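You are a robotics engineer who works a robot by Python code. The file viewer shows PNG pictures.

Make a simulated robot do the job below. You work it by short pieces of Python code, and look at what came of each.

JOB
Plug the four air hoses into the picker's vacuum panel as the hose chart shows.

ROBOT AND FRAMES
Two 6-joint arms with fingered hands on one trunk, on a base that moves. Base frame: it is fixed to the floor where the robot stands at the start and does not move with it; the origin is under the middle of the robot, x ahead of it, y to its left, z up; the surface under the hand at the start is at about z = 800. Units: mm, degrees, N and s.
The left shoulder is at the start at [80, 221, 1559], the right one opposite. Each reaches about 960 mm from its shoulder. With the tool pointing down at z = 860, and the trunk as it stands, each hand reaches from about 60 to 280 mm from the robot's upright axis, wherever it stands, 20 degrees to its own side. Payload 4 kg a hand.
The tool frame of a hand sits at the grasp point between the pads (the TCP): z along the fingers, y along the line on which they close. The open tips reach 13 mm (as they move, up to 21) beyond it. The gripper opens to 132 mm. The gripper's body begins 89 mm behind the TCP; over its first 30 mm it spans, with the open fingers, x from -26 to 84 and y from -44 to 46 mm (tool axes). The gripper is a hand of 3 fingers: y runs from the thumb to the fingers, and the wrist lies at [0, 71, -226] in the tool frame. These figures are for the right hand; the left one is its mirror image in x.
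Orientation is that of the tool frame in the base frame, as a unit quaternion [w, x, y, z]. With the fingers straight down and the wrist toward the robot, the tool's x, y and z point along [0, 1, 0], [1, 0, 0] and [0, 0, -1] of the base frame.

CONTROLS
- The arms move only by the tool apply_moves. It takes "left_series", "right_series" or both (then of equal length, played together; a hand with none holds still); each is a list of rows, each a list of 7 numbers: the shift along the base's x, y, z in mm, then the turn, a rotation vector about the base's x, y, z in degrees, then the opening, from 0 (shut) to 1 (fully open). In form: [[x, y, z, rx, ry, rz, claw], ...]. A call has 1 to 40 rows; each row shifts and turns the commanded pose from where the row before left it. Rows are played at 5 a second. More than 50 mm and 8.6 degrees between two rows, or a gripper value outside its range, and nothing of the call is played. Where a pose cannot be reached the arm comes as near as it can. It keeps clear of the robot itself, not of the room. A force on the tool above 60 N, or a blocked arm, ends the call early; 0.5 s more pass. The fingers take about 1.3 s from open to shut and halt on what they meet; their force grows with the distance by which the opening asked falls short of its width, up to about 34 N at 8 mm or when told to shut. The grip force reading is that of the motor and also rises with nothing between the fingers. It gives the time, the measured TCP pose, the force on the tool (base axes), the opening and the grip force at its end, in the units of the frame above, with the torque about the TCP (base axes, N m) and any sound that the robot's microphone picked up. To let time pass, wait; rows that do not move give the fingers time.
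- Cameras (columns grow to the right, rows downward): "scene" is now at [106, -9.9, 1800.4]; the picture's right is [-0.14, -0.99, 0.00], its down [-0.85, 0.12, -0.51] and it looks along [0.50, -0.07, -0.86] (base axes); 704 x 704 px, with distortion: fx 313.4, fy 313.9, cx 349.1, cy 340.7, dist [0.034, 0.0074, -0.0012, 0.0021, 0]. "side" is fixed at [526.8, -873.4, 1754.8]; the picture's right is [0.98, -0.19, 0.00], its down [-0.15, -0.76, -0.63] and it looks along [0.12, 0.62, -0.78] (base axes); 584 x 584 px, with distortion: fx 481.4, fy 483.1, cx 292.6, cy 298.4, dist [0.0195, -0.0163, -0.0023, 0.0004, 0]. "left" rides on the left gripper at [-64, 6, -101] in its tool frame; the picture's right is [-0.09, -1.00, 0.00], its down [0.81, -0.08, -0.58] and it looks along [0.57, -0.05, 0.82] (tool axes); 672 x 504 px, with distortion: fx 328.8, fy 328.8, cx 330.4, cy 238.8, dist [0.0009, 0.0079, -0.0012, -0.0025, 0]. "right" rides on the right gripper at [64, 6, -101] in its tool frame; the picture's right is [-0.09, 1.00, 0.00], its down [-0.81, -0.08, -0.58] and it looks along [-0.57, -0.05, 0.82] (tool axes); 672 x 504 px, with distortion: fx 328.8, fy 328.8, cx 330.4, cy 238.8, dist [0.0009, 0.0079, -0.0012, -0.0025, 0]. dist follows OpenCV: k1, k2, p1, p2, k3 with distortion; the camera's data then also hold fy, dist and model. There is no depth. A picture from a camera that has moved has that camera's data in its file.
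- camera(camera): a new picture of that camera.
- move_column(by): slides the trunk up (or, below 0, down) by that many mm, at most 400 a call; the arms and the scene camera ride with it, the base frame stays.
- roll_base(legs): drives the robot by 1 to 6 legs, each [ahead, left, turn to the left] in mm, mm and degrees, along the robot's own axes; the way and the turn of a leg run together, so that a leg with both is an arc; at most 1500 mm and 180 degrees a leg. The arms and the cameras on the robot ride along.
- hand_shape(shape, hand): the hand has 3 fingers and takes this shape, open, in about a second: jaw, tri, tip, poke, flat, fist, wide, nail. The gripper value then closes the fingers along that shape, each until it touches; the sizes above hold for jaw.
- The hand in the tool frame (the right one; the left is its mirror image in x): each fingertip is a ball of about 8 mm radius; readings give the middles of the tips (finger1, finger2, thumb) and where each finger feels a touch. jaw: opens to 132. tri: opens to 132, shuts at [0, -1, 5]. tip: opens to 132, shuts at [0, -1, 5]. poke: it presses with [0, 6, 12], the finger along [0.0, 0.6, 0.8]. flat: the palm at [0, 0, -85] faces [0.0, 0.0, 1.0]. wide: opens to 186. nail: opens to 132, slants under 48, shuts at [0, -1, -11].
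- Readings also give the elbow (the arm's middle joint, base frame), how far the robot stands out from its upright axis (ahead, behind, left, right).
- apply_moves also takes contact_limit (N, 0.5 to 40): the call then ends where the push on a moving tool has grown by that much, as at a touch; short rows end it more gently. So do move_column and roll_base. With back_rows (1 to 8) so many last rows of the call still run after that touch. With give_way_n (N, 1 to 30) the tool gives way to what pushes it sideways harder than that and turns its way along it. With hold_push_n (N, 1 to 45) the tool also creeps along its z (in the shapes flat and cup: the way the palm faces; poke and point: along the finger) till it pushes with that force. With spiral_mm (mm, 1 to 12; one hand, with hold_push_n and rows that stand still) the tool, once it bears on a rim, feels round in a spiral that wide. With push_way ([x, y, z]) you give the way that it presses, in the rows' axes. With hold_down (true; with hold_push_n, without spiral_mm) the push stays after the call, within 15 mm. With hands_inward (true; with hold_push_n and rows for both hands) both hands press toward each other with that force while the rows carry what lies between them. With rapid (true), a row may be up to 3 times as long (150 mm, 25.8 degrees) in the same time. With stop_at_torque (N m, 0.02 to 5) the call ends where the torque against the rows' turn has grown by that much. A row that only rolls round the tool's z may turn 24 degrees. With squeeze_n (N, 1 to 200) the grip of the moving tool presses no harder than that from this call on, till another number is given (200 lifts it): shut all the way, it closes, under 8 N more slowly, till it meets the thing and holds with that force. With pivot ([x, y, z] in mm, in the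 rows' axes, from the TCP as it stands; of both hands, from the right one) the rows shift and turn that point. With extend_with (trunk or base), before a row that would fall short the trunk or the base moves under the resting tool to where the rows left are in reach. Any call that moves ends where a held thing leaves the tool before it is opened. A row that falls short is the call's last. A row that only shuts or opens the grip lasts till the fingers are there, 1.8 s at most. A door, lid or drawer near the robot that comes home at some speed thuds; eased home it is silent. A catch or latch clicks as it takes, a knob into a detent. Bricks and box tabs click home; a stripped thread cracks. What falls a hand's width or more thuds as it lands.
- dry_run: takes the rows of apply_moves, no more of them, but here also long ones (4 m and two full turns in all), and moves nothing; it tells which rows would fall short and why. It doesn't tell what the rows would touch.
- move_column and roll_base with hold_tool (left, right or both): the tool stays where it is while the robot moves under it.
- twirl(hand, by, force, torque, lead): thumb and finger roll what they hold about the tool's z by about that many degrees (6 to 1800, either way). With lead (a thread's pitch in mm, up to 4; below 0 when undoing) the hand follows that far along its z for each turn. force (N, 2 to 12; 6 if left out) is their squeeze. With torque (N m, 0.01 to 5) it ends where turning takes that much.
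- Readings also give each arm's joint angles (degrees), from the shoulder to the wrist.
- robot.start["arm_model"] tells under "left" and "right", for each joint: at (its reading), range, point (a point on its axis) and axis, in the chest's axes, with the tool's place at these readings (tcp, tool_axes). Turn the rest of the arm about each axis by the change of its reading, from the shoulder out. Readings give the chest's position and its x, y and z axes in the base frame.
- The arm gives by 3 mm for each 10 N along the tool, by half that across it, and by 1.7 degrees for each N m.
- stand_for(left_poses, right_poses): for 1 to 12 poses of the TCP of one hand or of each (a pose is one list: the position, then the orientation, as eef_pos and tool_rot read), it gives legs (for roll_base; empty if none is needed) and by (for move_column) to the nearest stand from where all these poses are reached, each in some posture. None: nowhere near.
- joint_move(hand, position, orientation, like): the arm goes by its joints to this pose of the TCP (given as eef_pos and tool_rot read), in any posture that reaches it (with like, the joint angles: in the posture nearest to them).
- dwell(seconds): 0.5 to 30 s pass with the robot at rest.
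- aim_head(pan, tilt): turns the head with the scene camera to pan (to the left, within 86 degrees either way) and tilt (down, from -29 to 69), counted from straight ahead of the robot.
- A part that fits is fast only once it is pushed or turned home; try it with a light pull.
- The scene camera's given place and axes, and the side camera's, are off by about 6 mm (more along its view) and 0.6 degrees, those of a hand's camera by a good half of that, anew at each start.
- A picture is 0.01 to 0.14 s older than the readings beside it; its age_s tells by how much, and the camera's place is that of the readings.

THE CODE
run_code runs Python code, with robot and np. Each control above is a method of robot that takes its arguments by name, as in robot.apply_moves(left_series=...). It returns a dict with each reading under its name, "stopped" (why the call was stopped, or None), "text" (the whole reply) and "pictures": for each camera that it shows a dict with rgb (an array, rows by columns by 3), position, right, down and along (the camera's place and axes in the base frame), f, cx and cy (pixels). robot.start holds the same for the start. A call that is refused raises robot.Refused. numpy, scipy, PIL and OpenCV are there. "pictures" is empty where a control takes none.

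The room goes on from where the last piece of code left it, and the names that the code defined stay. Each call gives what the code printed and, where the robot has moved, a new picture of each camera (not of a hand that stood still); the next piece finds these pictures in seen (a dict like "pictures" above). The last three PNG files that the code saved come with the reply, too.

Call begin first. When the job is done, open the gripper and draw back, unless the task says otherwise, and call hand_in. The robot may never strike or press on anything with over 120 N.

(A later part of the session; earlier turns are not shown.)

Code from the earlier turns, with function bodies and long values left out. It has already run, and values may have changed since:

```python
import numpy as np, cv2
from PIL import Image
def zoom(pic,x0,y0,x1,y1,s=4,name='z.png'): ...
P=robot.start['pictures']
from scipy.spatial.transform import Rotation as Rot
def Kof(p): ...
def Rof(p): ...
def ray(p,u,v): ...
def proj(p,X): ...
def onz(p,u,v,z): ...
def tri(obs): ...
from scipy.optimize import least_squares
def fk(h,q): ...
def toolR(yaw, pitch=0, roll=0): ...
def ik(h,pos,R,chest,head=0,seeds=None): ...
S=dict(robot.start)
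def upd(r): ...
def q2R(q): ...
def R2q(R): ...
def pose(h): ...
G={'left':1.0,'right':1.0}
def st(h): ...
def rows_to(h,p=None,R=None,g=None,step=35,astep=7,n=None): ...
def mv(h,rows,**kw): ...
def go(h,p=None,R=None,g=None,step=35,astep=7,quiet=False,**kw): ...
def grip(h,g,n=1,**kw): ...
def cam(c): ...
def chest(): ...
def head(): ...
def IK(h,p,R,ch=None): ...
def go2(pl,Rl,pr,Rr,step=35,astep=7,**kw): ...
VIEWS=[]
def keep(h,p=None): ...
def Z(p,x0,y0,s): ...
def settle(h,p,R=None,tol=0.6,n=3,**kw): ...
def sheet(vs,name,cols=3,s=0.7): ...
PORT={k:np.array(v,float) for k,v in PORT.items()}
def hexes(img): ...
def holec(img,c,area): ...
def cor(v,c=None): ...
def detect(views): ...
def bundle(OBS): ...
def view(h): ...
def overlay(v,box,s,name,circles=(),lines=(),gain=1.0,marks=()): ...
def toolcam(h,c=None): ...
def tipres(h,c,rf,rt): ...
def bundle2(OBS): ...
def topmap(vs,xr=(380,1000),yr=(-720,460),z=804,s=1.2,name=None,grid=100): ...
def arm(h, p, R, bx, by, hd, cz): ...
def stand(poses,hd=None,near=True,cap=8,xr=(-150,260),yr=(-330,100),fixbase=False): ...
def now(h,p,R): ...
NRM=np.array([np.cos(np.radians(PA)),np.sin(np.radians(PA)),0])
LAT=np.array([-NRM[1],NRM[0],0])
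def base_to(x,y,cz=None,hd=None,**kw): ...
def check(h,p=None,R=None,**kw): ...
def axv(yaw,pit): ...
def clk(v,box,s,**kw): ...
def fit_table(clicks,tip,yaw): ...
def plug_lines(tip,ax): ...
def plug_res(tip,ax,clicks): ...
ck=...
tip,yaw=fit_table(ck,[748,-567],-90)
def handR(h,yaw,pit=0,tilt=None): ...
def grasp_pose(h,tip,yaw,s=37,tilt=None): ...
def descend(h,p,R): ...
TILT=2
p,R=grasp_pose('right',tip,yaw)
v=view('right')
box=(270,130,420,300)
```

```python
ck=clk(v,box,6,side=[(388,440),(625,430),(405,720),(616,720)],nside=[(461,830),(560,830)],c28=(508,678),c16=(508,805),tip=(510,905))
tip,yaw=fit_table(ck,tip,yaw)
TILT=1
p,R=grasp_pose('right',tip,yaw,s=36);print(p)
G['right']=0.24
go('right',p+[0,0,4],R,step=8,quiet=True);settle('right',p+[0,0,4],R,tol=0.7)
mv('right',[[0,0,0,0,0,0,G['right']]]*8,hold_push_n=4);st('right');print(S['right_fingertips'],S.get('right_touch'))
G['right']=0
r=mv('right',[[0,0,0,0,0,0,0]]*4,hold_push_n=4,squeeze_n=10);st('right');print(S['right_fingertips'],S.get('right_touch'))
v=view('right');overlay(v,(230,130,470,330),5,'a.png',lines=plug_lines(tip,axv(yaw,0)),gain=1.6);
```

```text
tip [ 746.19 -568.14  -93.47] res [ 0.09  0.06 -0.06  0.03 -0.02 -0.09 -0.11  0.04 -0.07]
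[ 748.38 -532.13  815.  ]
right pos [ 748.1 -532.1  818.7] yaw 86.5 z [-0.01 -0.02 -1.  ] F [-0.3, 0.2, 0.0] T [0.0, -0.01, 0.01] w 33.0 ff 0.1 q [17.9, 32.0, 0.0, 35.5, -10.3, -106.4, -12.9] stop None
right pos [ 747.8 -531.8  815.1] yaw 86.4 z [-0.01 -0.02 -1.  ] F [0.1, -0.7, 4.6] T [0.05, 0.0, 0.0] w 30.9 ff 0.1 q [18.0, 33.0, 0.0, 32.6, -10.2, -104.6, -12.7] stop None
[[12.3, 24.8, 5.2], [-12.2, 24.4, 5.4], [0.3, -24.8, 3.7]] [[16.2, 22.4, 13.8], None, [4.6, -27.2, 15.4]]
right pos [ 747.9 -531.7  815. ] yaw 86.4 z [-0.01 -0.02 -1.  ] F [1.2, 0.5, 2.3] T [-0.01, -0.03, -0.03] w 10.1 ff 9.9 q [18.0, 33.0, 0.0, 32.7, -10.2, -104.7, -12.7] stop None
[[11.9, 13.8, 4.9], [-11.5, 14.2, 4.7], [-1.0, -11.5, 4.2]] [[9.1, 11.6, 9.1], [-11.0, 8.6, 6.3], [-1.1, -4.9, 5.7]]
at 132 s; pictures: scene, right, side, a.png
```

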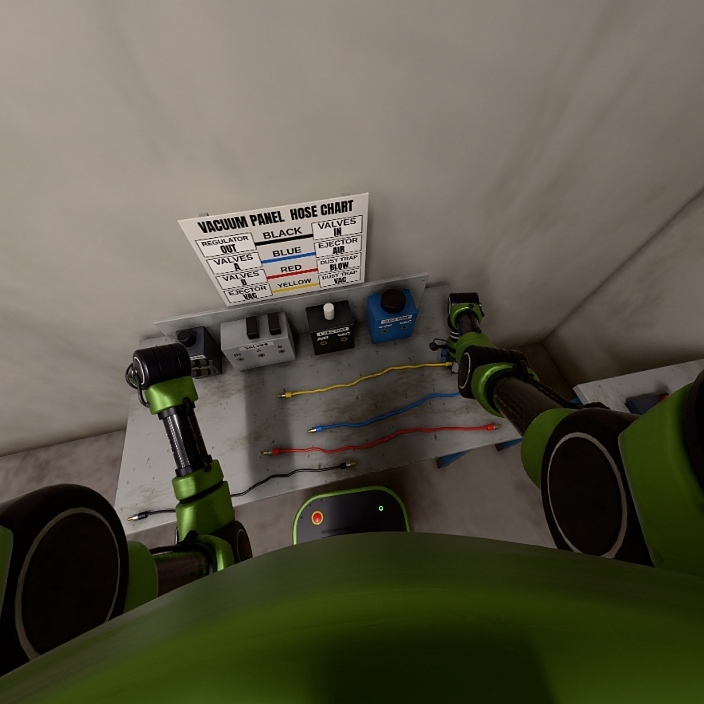

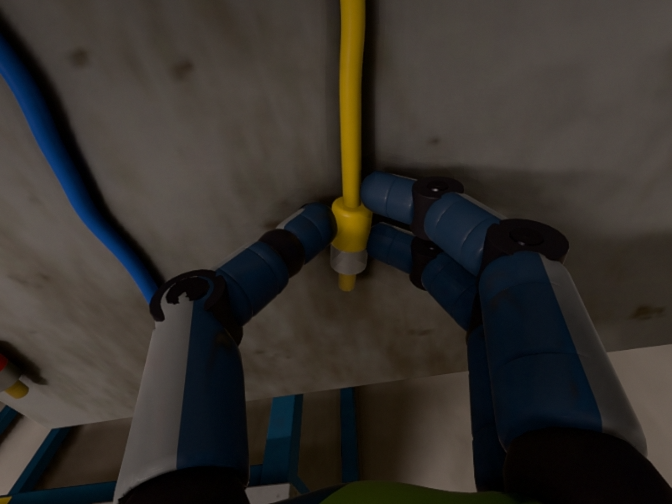

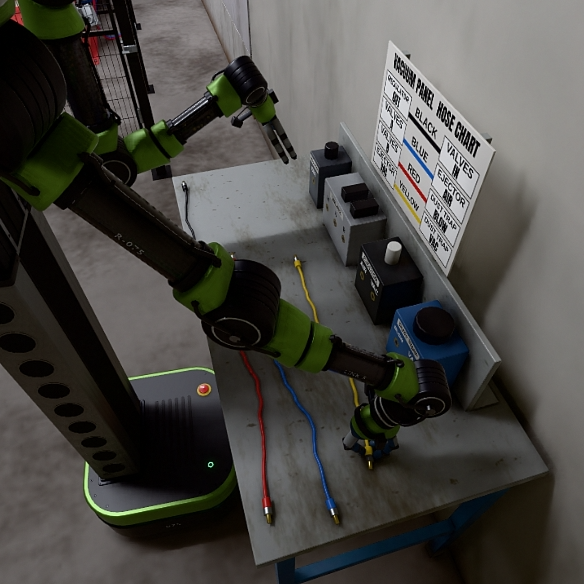

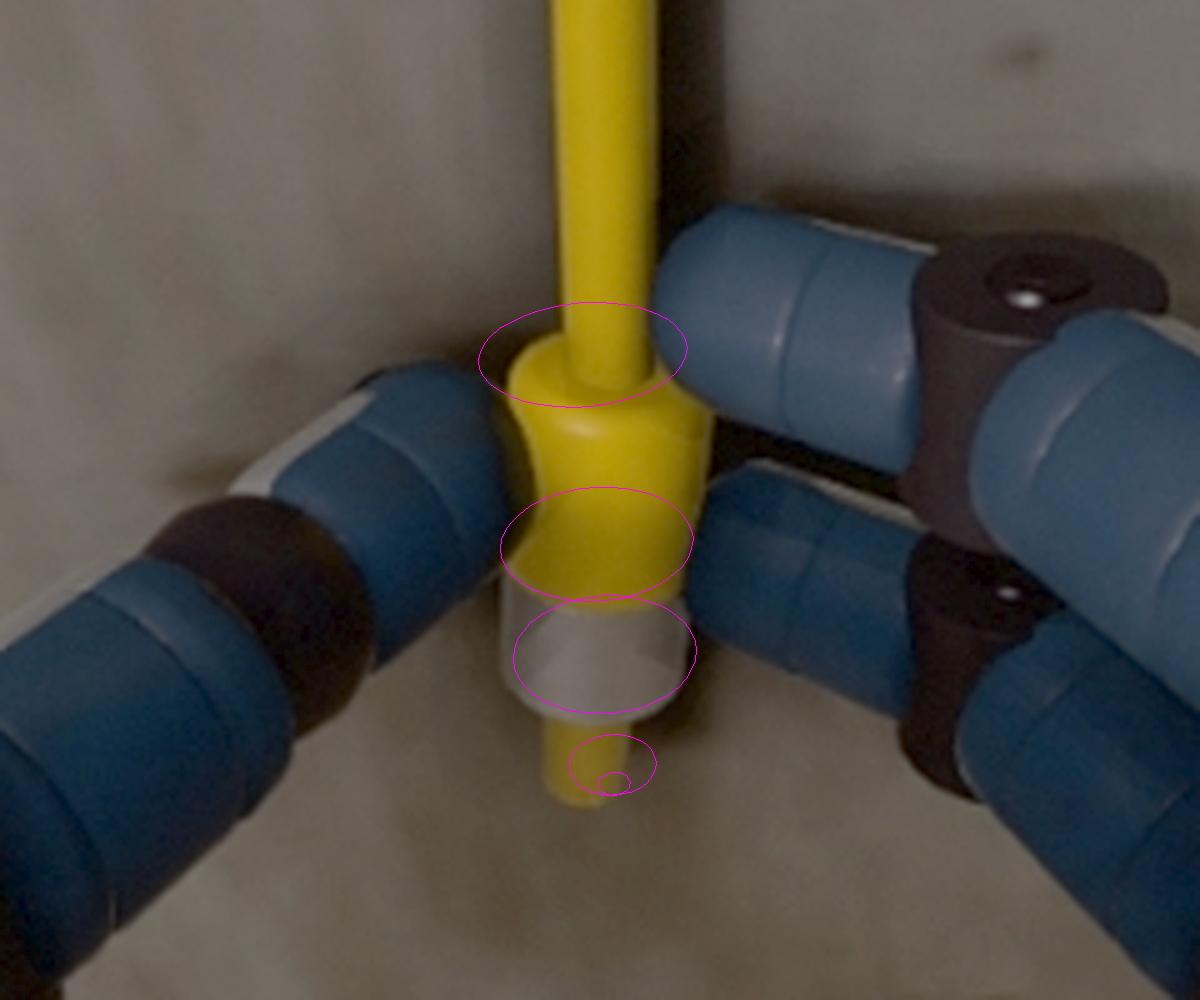

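```python
def hold(h): print('w',S[h+'_grip_width'],'ff',S[h+'_finger_force'],'tips',S[h+'_fingertips'],'touch',S.get(h+'_touch'),'stop',S['stopped'])
mv('right',[[0,0,4,0,0,0,0]]*3);upd(robot.dwell(seconds=1));st('right');hold('right')
v1=view('right')
upd(robot.dwell(seconds=3));hold('right')
v2=view('right')
box=(290,160,410,310)
Image.fromarray(np.hstack([overlay(x,box,5,None,gain=1.6) for x in (v1,v2)])).save('a.png')
```

```text
right pos [ 748.7 -531.4  826.3] yaw 86.5 z [-0.01 -0.02 -1.  ] F [0.1, 0.1, -1.0] T [-0.01, 0.04, 0.03] w 10.7 ff 6.7 q [17.9, 30.9, 0.0, 38.7, -10.4, -108.4, -13.3] stop None
w 10.7 ff 6.7 tips [[11.9, 13.8, 4.9], [-11.5, 14.2, 4.7], [-1.0, -11.5, 4.2]] touch [[6.2, 11.3, 5.1], [-11.0, 8.9, 6.0], [-1.5, -4.9, 5.7]] stop None
w 10.7 ff 6.2 tips [[11.9, 13.8, 4.9], [-11.5, 14.2, 4.7], [-1.0, -11.5, 4.2]] touch [[6.4, 10.2, 6.1], [-10.6, 9.2, 6.7], [-1.3, -5.4, 4.4]] stop None
at 137 s; pictures: scene, right, side, a.png
```

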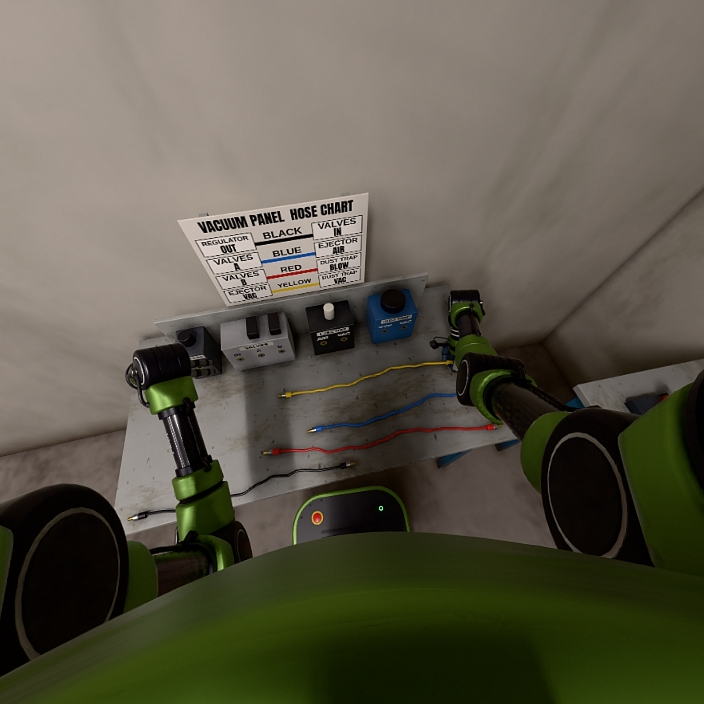

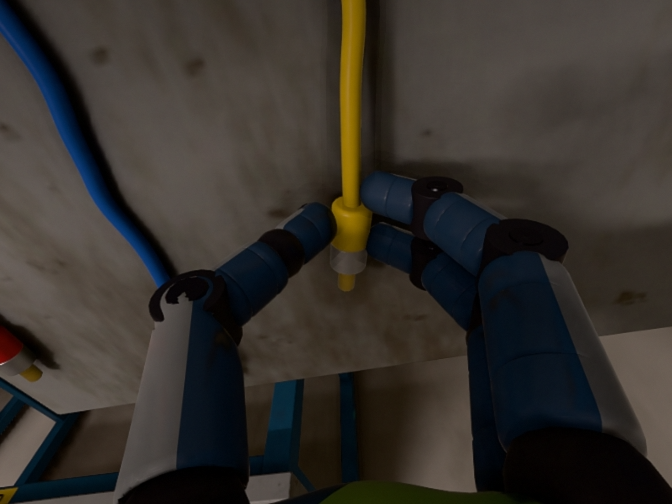

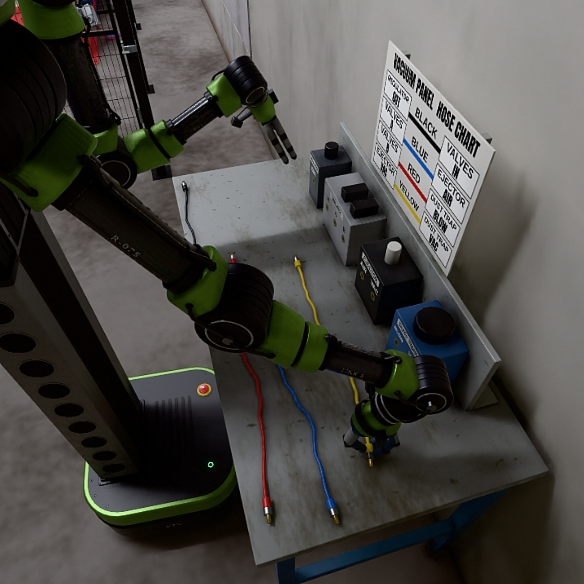

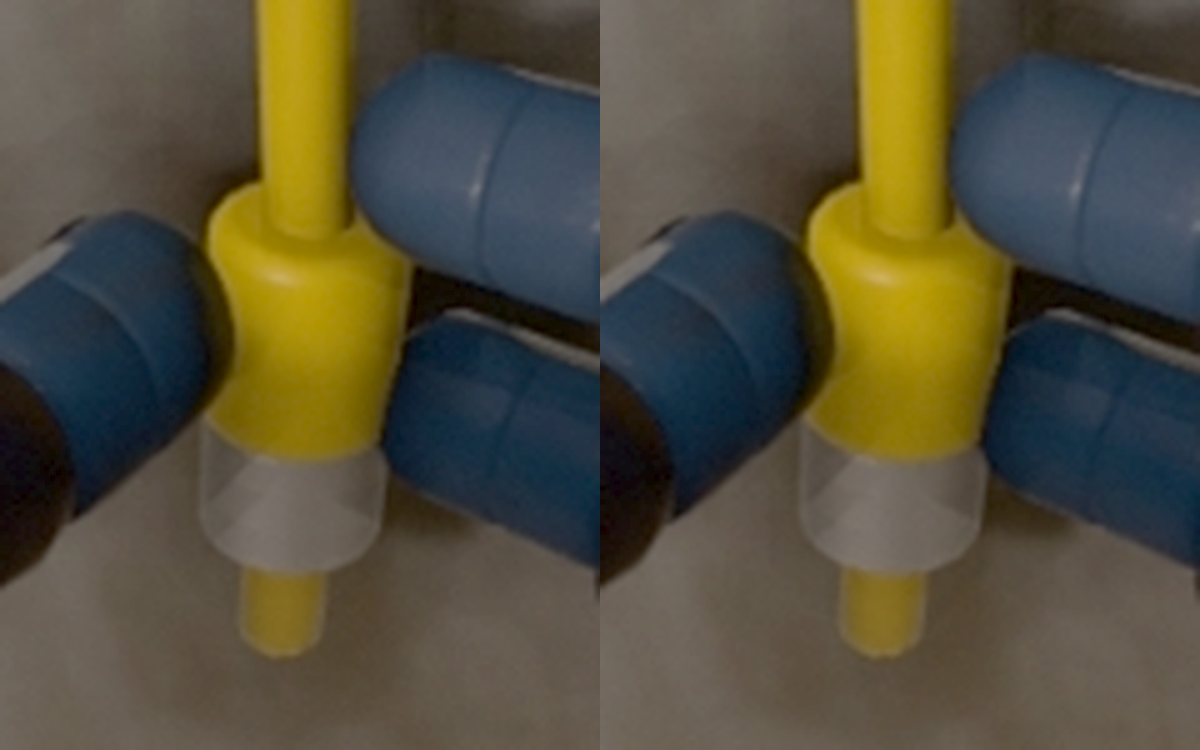

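```python
ims=[]
for sq in [14,20]:
    mv('right',[[0,0,0,0,0,0,0]]*5,squeeze_n=sq);hold('right');upd(robot.dwell(seconds=1.5));hold('right');ims.append(overlay(view('right'),box,5,None,gain=1.6))
    if S['right_grip_width']<8: break
Image.fromarray(np.hstack(ims)).save('a.png')
```

```text
w 11.2 ff 9.7 tips [[11.9, 13.8, 4.9], [-11.5, 14.2, 4.7], [0.0, -10.3, 3.4]] touch [[6.3, 10.7, 4.8], [-10.6, 8.7, 6.0], [-1.2, -5.3, 5.5]] stop None
w 11.2 ff 8.8 tips [[11.9, 13.8, 4.9], [-11.5, 14.2, 4.7], [0.0, -10.3, 3.4]] touch [[5.5, 10.8, 5.7], [-11.2, 9.0, 6.3], [-0.9, -4.7, 4.6]] stop None
w 10.9 ff 14.1 tips [[11.9, 13.8, 4.9], [-11.5, 14.2, 4.7], [0.0, -10.3, 3.4]] touch [[5.6, 11.4, 4.9], [-10.8, 9.3, 5.2], [-0.4, -4.7, 5.2]] stop None
w 10.9 ff 13.9 tips [[11.9, 13.8, 4.9], [-11.5, 14.2, 4.7], [0.0, -10.3, 3.4]] touch [[6.4, 11.5, 4.2], [-10.9, 10.2, 5.3], [-1.0, -4.9, 5.3]] stop None
at 142 s; pictures: scene, side, a.png
```

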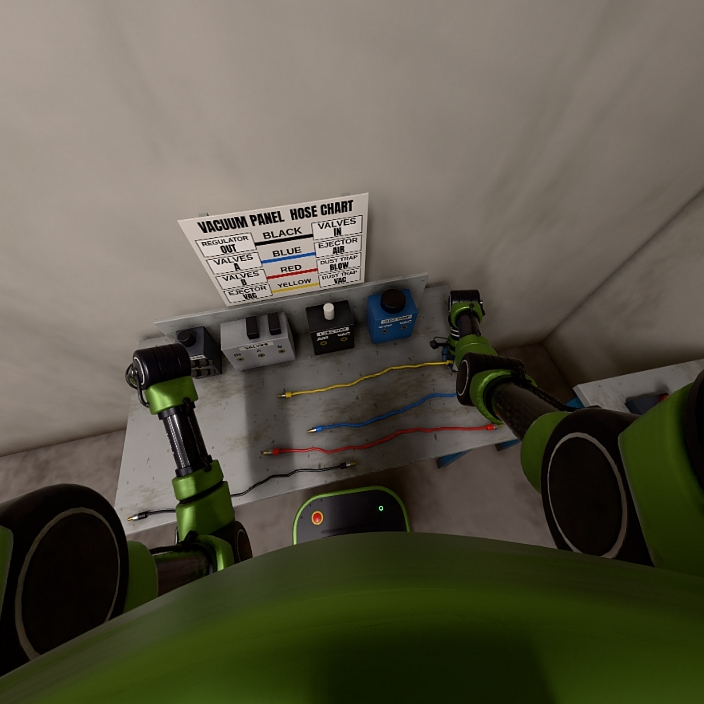

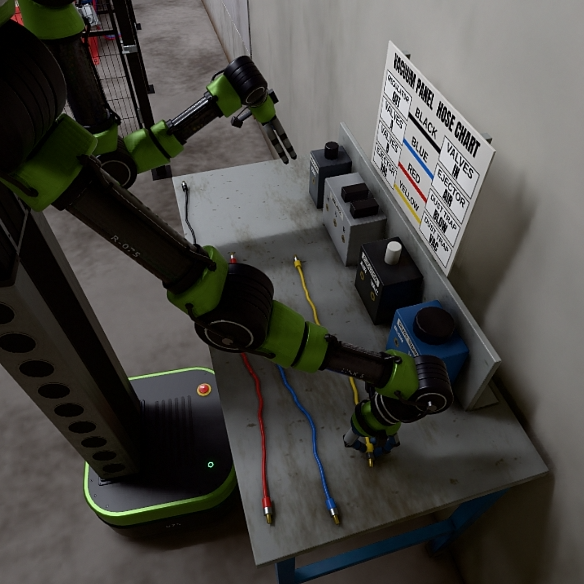

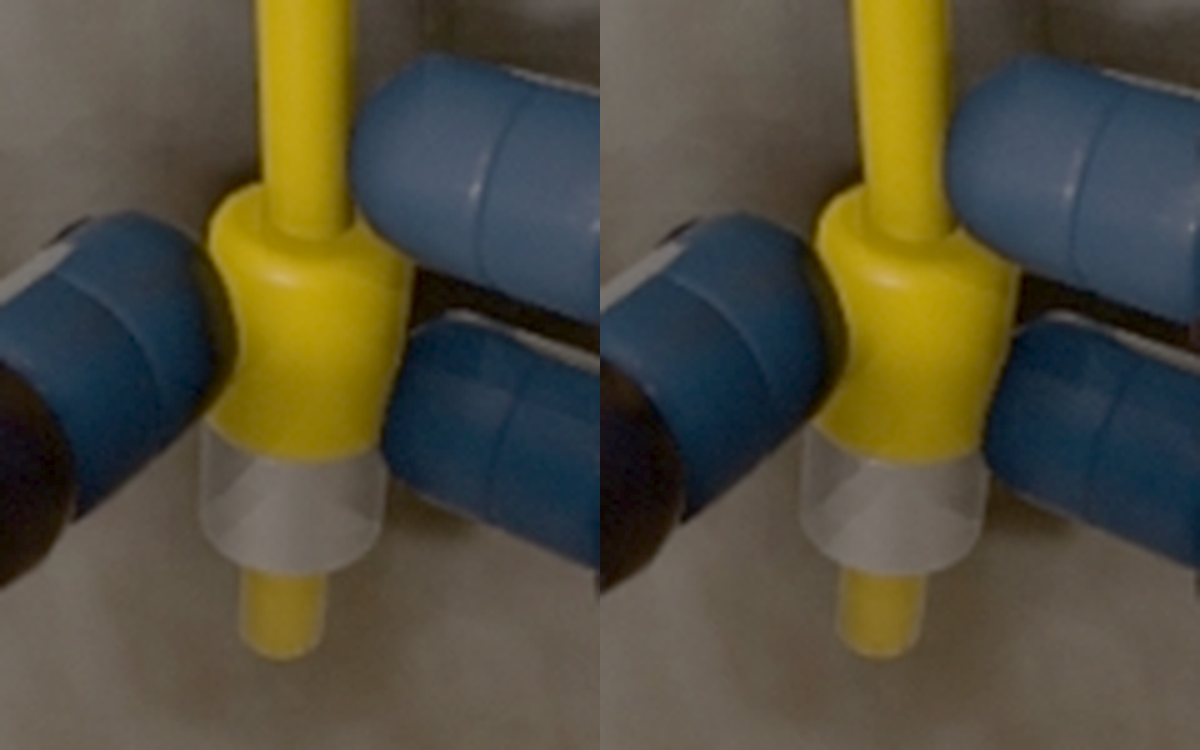

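```python
for p_,R_ in [([755,-490,840],toolR(135,-1)),([790,-410,880],toolR(191,-1))]:
    print(now('right',p_,R_))
    if check('right',p_,R_,step=12,astep=4): go('right',p_,R_,step=12,astep=4);hold('right')
for yw,pt,pp in [(-65,30,[750,-270,890]),(-60,40,[750,-270,880]),(-75,40,[750,-260,880])]: print(now('left',pp,toolR(yw,pt)),IK('left',pp,toolR(yw,pt)))
```

```text
[ 13.  -8.  21.  56. 102.]
every row is in reach
right pos [ 754.1 -490.   840.4] yaw 135.2 z [ 0.01 -0.01 -1.  ] F [-1.3, 0.4, -0.2] T [-0.01, -0.01, 0.01] w 10.8 ff 14.2 q [8.1, 20.2, 0.0, 58.5, -32.2, -102.6, -52.8] stop None
w 10.8 ff 14.2 tips [[11.9, 13.8, 4.9], [-11.5, 14.2, 4.7], [-0.1, -9.3, 2.9]] touch [[5.6, 11.5, 5.1], [-11.0, 9.5, 5.2], [-0.6, -5.1, 4.7]] stop None
[26.  4. 14. 74. 83.]
every row is in reach
right pos [ 791.2 -408.5  880.5] yaw -169.3 z [ 0.01  0.01 -1.  ] F [-0.1, -0.4, 0.0] T [0.01, 0.02, -0.03] w 10.8 ff 14.0 q [-3.2, 13.1, 0.0, 75.5, -39.5, -83.8, -93.9] stop None
w 10.8 ff 14.0 tips [[11.9, 13.8, 4.9], [-11.5, 14.2, 4.7], [-0.1, -9.3, 2.9]] touch [[6.0, 12.1, 5.1], [-10.9, 10.7, 5.0], [-0.9, -4.4, 4.8]] stop None
[ 28. -39.   8.  79.  48.] [array([-40.,   8.,  78., -33., -48., -91.]), array([-40.,   8.,  78., 147.,  48.,  89.])]
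[ 28. -39.   4.  77.  39.] [array([-40.,   5.,  77., -42., -40., -73.]), array([-40.,   5.,  77., 138.,  40., 107.])]
[ 28. -32.   4.  78.  29.] [array([ -32.,    4.,   77.,  -16.,  -29., -108.]), array([-32.,   4.,  77., 164.,  29.,  72.])]
at 149 s; pictures: scene, right, side
```

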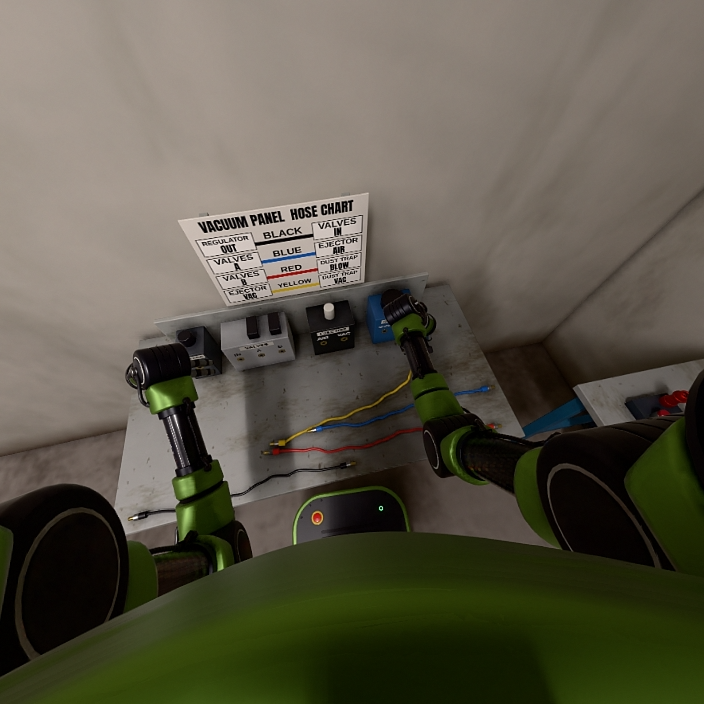

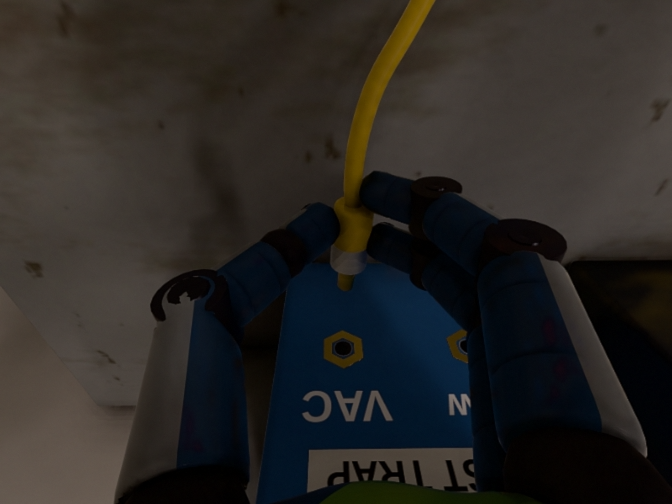

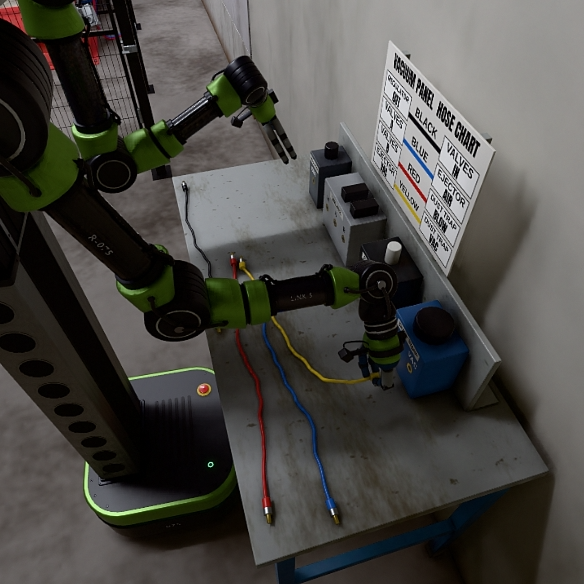

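```python
go('left',[690,50,930],toolR(-30,30),g=0.7,quiet=True)
if check('left',[765,-275,890],toolR(-70,35)): go('left',[765,-275,890],toolR(-70,35),contact_limit=8)
upd(robot.dwell(seconds=0.6));st('left');st('right')
vl=view('left');vr=view('right')
```

```text
every row is in reach
left pos [ 768.8 -276.8  893.3] yaw -70.2 z [ 0.2  -0.54 -0.82] F [0.6, -0.7, -0.4] T [-0.03, 0.02, 0.02] w 92.0 ff 0.0 q [-36.4, 7.9, 0.0, 77.5, -27.4, -39.3, -96.9] stop None
left pos [ 768.6 -277.   893.3] yaw -69.9 z [ 0.2  -0.54 -0.82] F [-0.3, -0.5, 0.2] T [-0.03, -0.01, -0.01] w 92.0 ff 0.0 q [-36.4, 8.0, 0.0, 77.5, -27.2, -39.5, -97.0] stop None
right pos [ 791.6 -409.4  879.7] yaw -169.0 z [ 0.01  0.01 -1.  ] F [1.1, 0.3, -0.8] T [0.0, -0.02, 0.0] w 10.8 ff 14.2 q [-3.2, 13.1, 0.0, 75.6, -39.5, -83.5, -94.3] stop None
at 165 s; pictures: scene, left, side
```

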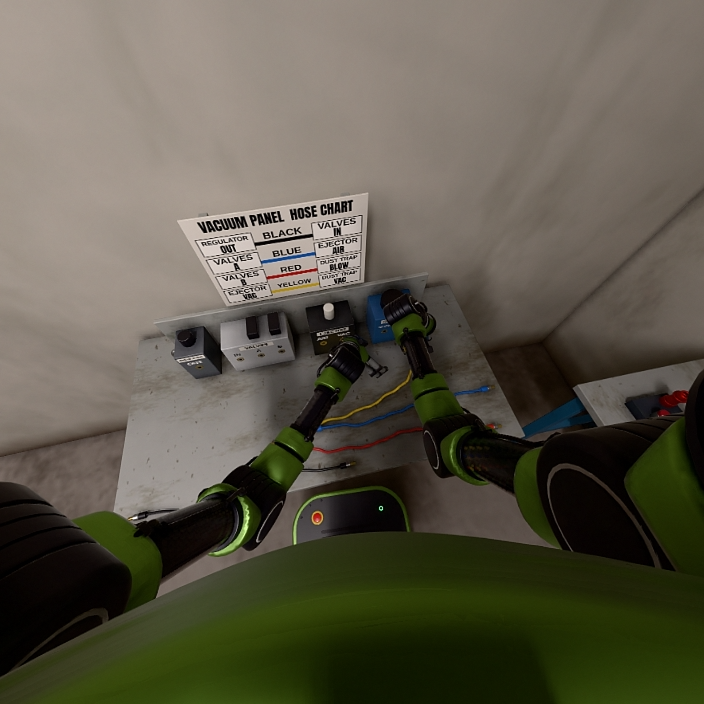

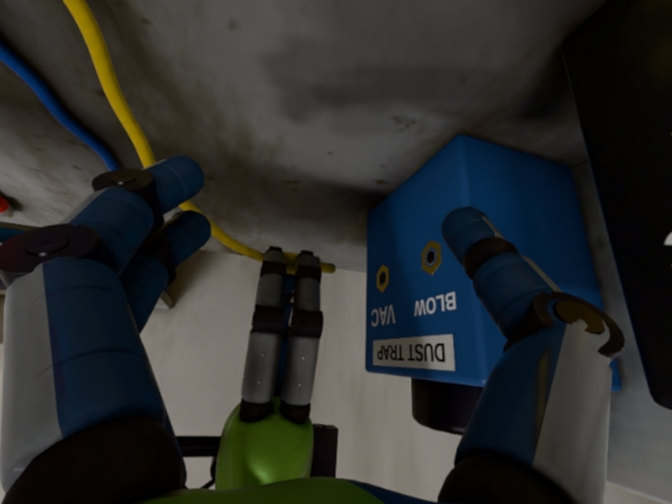

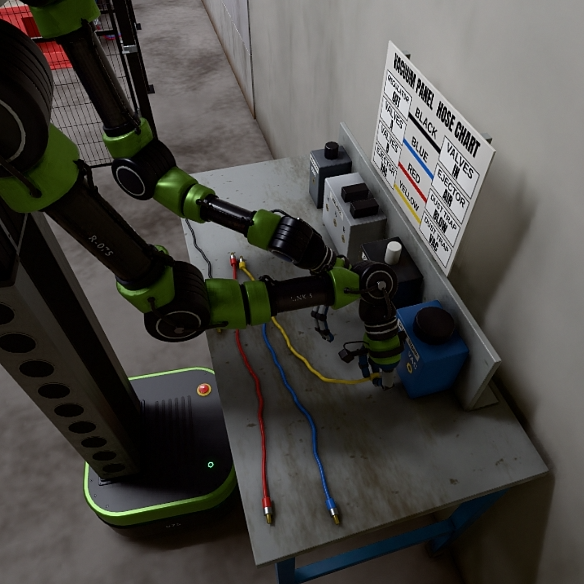

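```python
bl=(240,225,410,345);br=(300,180,400,380)
overlay(vl,bl,7,'a.png',gain=2.0,marks=[PORT['dVAC']]);overlay(vr,br,6,'b.png',gain=2.0,marks=[PORT['dVAC']]);
```

```text
at 165 s; pictures: a.png, b.png
```

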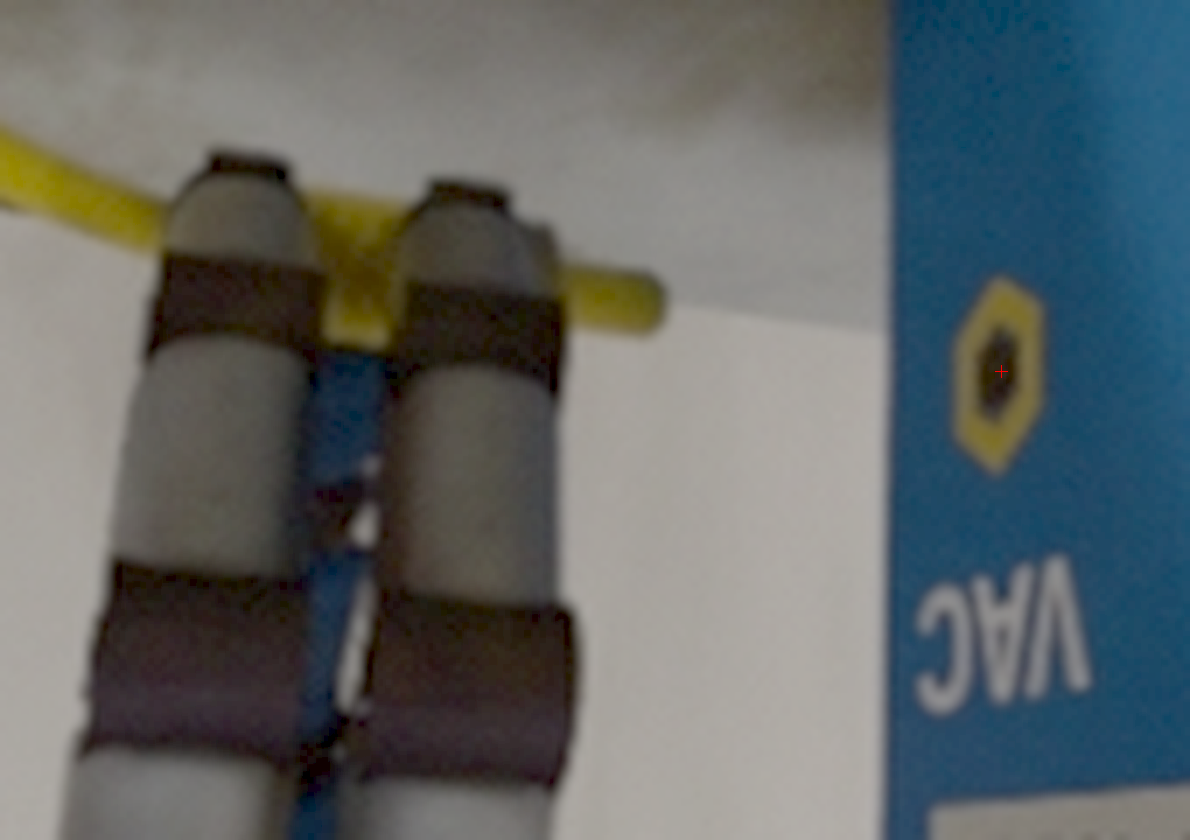

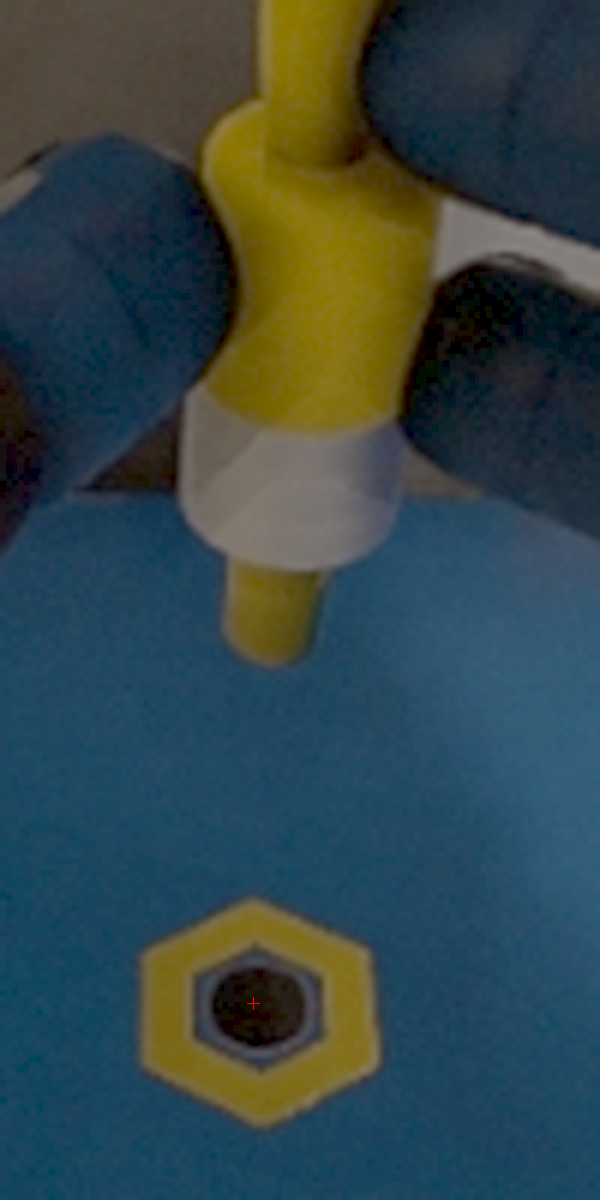

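```python
def fit_held(h,v,clicks,prior=None):
    p,R=v['pos'],v['R'];sg=-1 if h=='right' else 1
    t0=p+R@np.array([sg*38,0,6]);a0=R[:,0]*sg
    def f(x):
        ax=axv(x[3],x[4]);r=plug_res(x[:3],ax,clicks)
        if prior is not None:
            mid=R.T@(x[:3]-37*ax-p);at=R.T@ax
            r=np.r_[r,(mid[2]-prior[0])*0.15,(np.degrees(np.arcsin(at[2]))-prior[1])*0.03]
        return r
    r=least_squares(f,np.r_[t0,np.degrees(np.arctan2(a0[1],a0[0])),np.degrees(np.arcsin(a0[2]))],method='lm')
    x=r.x;ax=axv(x[3],x[4]);tt=R.T@(x[:3]-p);at=R.T@ax
    print('tip',x[:3],'yaw,pitch',x[3:],'| tool tip',tt,'ax',at.round(3),'mid',tt-37*at,'res',r.fun.round(2))
    return tt,at
ckr=clk(vr,br,6,side=[(202,165),(443,215),(181,470),(402,480)],nside=[(222,610),(322,620)],c28=(300,434),c16=(290,571),tip=(270,667))
ckl=clk(vl,bl,7,nside=[(590,263),(585,328),(635,271),(630,335)],tip=(668,303),side=[(350,192),(535,227)])
fit_held('right',vr,ckr)
TT,AT=fit_held('right',vr,ckr+ckl)
ln=plug_lines(vr['pos']+vr['R']@TT,vr['R']@AT)
overlay(vl,bl,7,'a.png',gain=2.0,lines=ln);overlay(vr,br,5,'b.png',gain=2.0,lines=ln);
```

```text
tip [ 830.73 -403.77  872.41] yaw,pitch [ 2.49 -0.88] | tool tip [-39.39  -2.02   7.78] ax [-0.99 -0.15  0.03] mid [-2.81  3.48  6.78] res [ 0.03 -0.04 -0.1   0.11 -0.05 -0.17  0.12 -0.19 -0.06]
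tip [ 829.57 -403.97  872.98] yaw,pitch [ 2.46 -1.83] | tool tip [-38.21  -1.99   7.2 ] ax [-0.99 -0.15  0.04] mid [-1.66  3.53  5.59] res [-0.03 -0.16 -0.2   0.07 -0.14 -0.12 -0.06 -0.4   0.34  0.05 -0.69 -0.2  -0.49 -0.62  0.35 -0.77]
at 165 s; pictures: a.png, b.png
```

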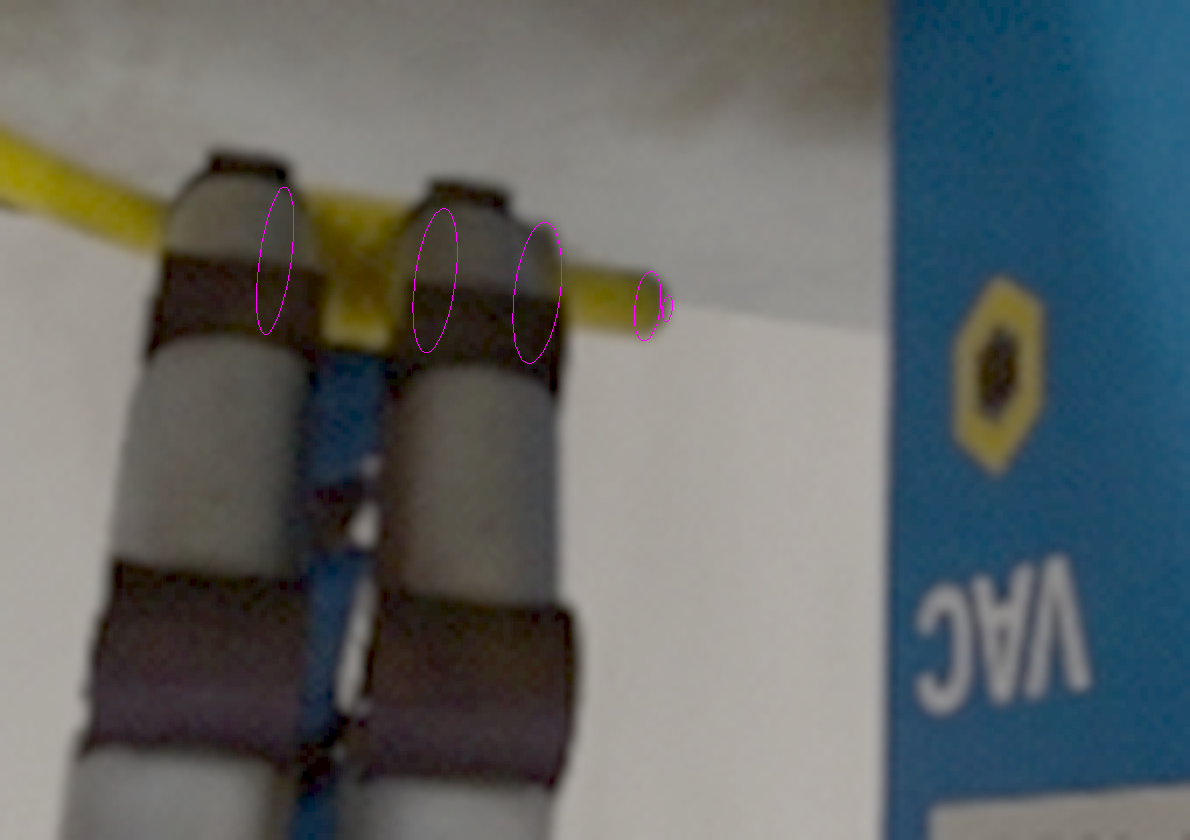

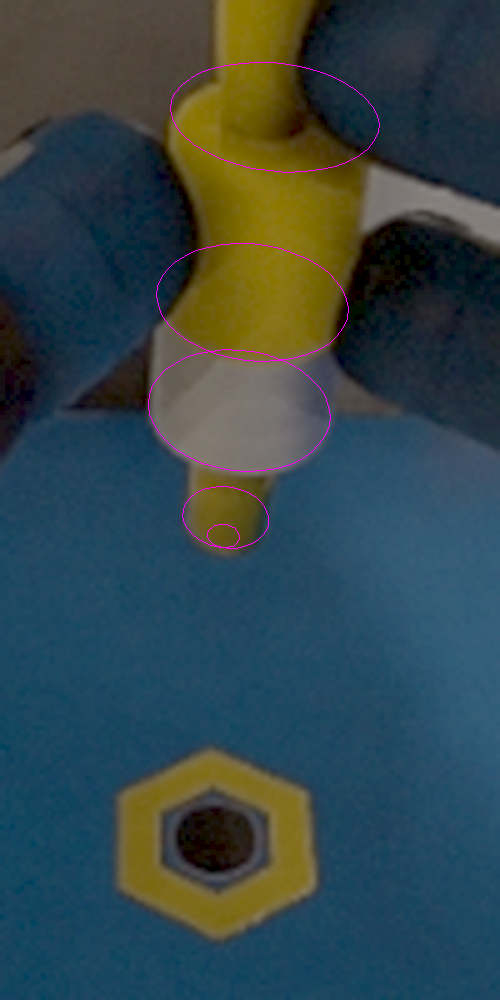

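```python
sc0,sd0=P['scene'],P['side']
A=Z(sc0,230,140,5);B=Z(sd0,280,30,3)
off=PORT['eVAC']-np.array([843.36,-210.74,889.4])
def rel(X): return np.array([(X-PORT['eVAC'])@NRM,X[1],X[2]])
for n,a,b in [('cap top centre',(945,562),(465,875)),('silencer top',(671,592),(342,650)),('toggleA front top',(356,706),(190,483)),('toggleB front top',(447,690),(217,530)),('ejector top corner',(778,677),(312,765))]:
    print(n,rel(tri([A(*a),B(*b)])[0]+off))
# hand outline in the left view, on the plane of the right hand's middle
c=cor(vl)
for n,u,w,yt in [('palm front',313,440,20),('bracket lo',336,426,0),('bracket hi',336,476,0),('knuckle',323,322,45),('palm lo',305,420,25)]:
    o,d=ray(c,u,w);ot=vr['R'].T@(o-vr['pos']);dt=vr['R'].T@d;print(n,ot+dt*(yt-ot[1])/dt[1])
c=cor(VIEWS[7]);
for n,u,w in [('cap top front',287,392),('cap L',241,380),('cap R',333,378),('block top',285,341)]:
    o,d=ray(c,u,w);print(n,[ (o+d*(((PORT['dVAC']-o)@NRM+k)/(d@NRM))).round(0) for k in (0,10,45)])
```

```text
cap top centre [  46.82 -358.55  976.05]
silencer top [  48.65 -157.55  991.91]
toggleA front top [ 15.77  66.93 976.02]
toggleB front top [ 15.48   4.94 976.06]
ejector top corner [   0.25 -227.27  947.2 ]
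palm front [ -26.29   20.   -108.67]
bracket lo [ -45.88    0.   -104.37]
bracket hi [ -47.82    0.   -133.44]
knuckle [-21.71  45.   -39.9 ]
palm lo [-19.31  25.   -97.03]
cap top front [array([ 868., -356.,  982.]), array([ 878., -357.,  981.]), array([ 914., -361.,  978.])]
cap L [array([ 871., -390.,  972.]), array([ 882., -392.,  971.]), array([ 918., -400.,  966.])]
cap R [array([ 865., -323.,  974.]), array([ 875., -323.,  973.]), array([ 910., -322.,  969.])]
block top [array([ 868., -358.,  946.]), array([ 878., -360.,  944.]), array([ 914., -364.,  936.])]
at 165 s; pictures: none, as the robot has not moved
```

```python
def ins_pose(h,port,d,TT,AT,off=(0,0)):
    p,R=pose(h);a=R@AT;ax=np.cross(a,NRM);Rn=Rot.from_rotvec(ax/np.linalg.norm(ax)*np.arcsin(np.linalg.norm(ax))).as_matrix()@R
    # level the closing line about the plug axis
    yz=Rn[2,1];Rn=Rot.from_rotvec(-NRM*yz/(np.cross(NRM,Rn[:,1])[2])).as_matrix()@Rn
    return PORT[port]-d*NRM+LAT*off[0]+np.array([0,0,off[1]])-Rn@TT,Rn
def tipnow(h,port,TT):
    p,R=pose(h);e=p+R@TT-PORT[port];return np.array([e@NRM,e@LAT,e[2]])
p,R=ins_pose('right','dVAC',4,TT,AT);print(p,R)
go('right',p-10*NRM,R,step=8,astep=3,quiet=True);go('right',p,R,step=3,quiet=True,contact_limit=4);settle('right',p,R,tol=0.5)
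print(tipnow('right','dVAC',TT))
vl=view('left');vr=view('right')
ln=plug_lines(vr['pos']+vr['R']@TT,vr['R']@AT)
bl=(300,235,410,325);br=(300,230,400,340)
overlay(vl,bl,9,'a.png',gain=2.0,lines=ln,marks=[PORT['dVAC']]);overlay(vr,br,8,'b.png',gain=2.0,lines=ln,marks=[PORT['dVAC']]);
```

```text
[ 830.51 -407.86  880.44] [[-0.97 -0.25  0.04]
 [-0.25  0.97  0.01]
 [-0.04 -0.   -1.  ]]
right pos [ 830.9 -409.2  881.4] yaw -166.0 z [ 0.04  0.02 -1.  ] F [0.9, 0.5, -0.9] T [0.02, 0.01, 0.0] w 10.5 ff 13.7 q [-2.8, 17.9, 0.0, 68.8, -39.5, -78.3, -94.4] stop None
[-3.72 -1.51  1.06]
at 172 s; pictures: scene, right, side, a.png, b.png
```

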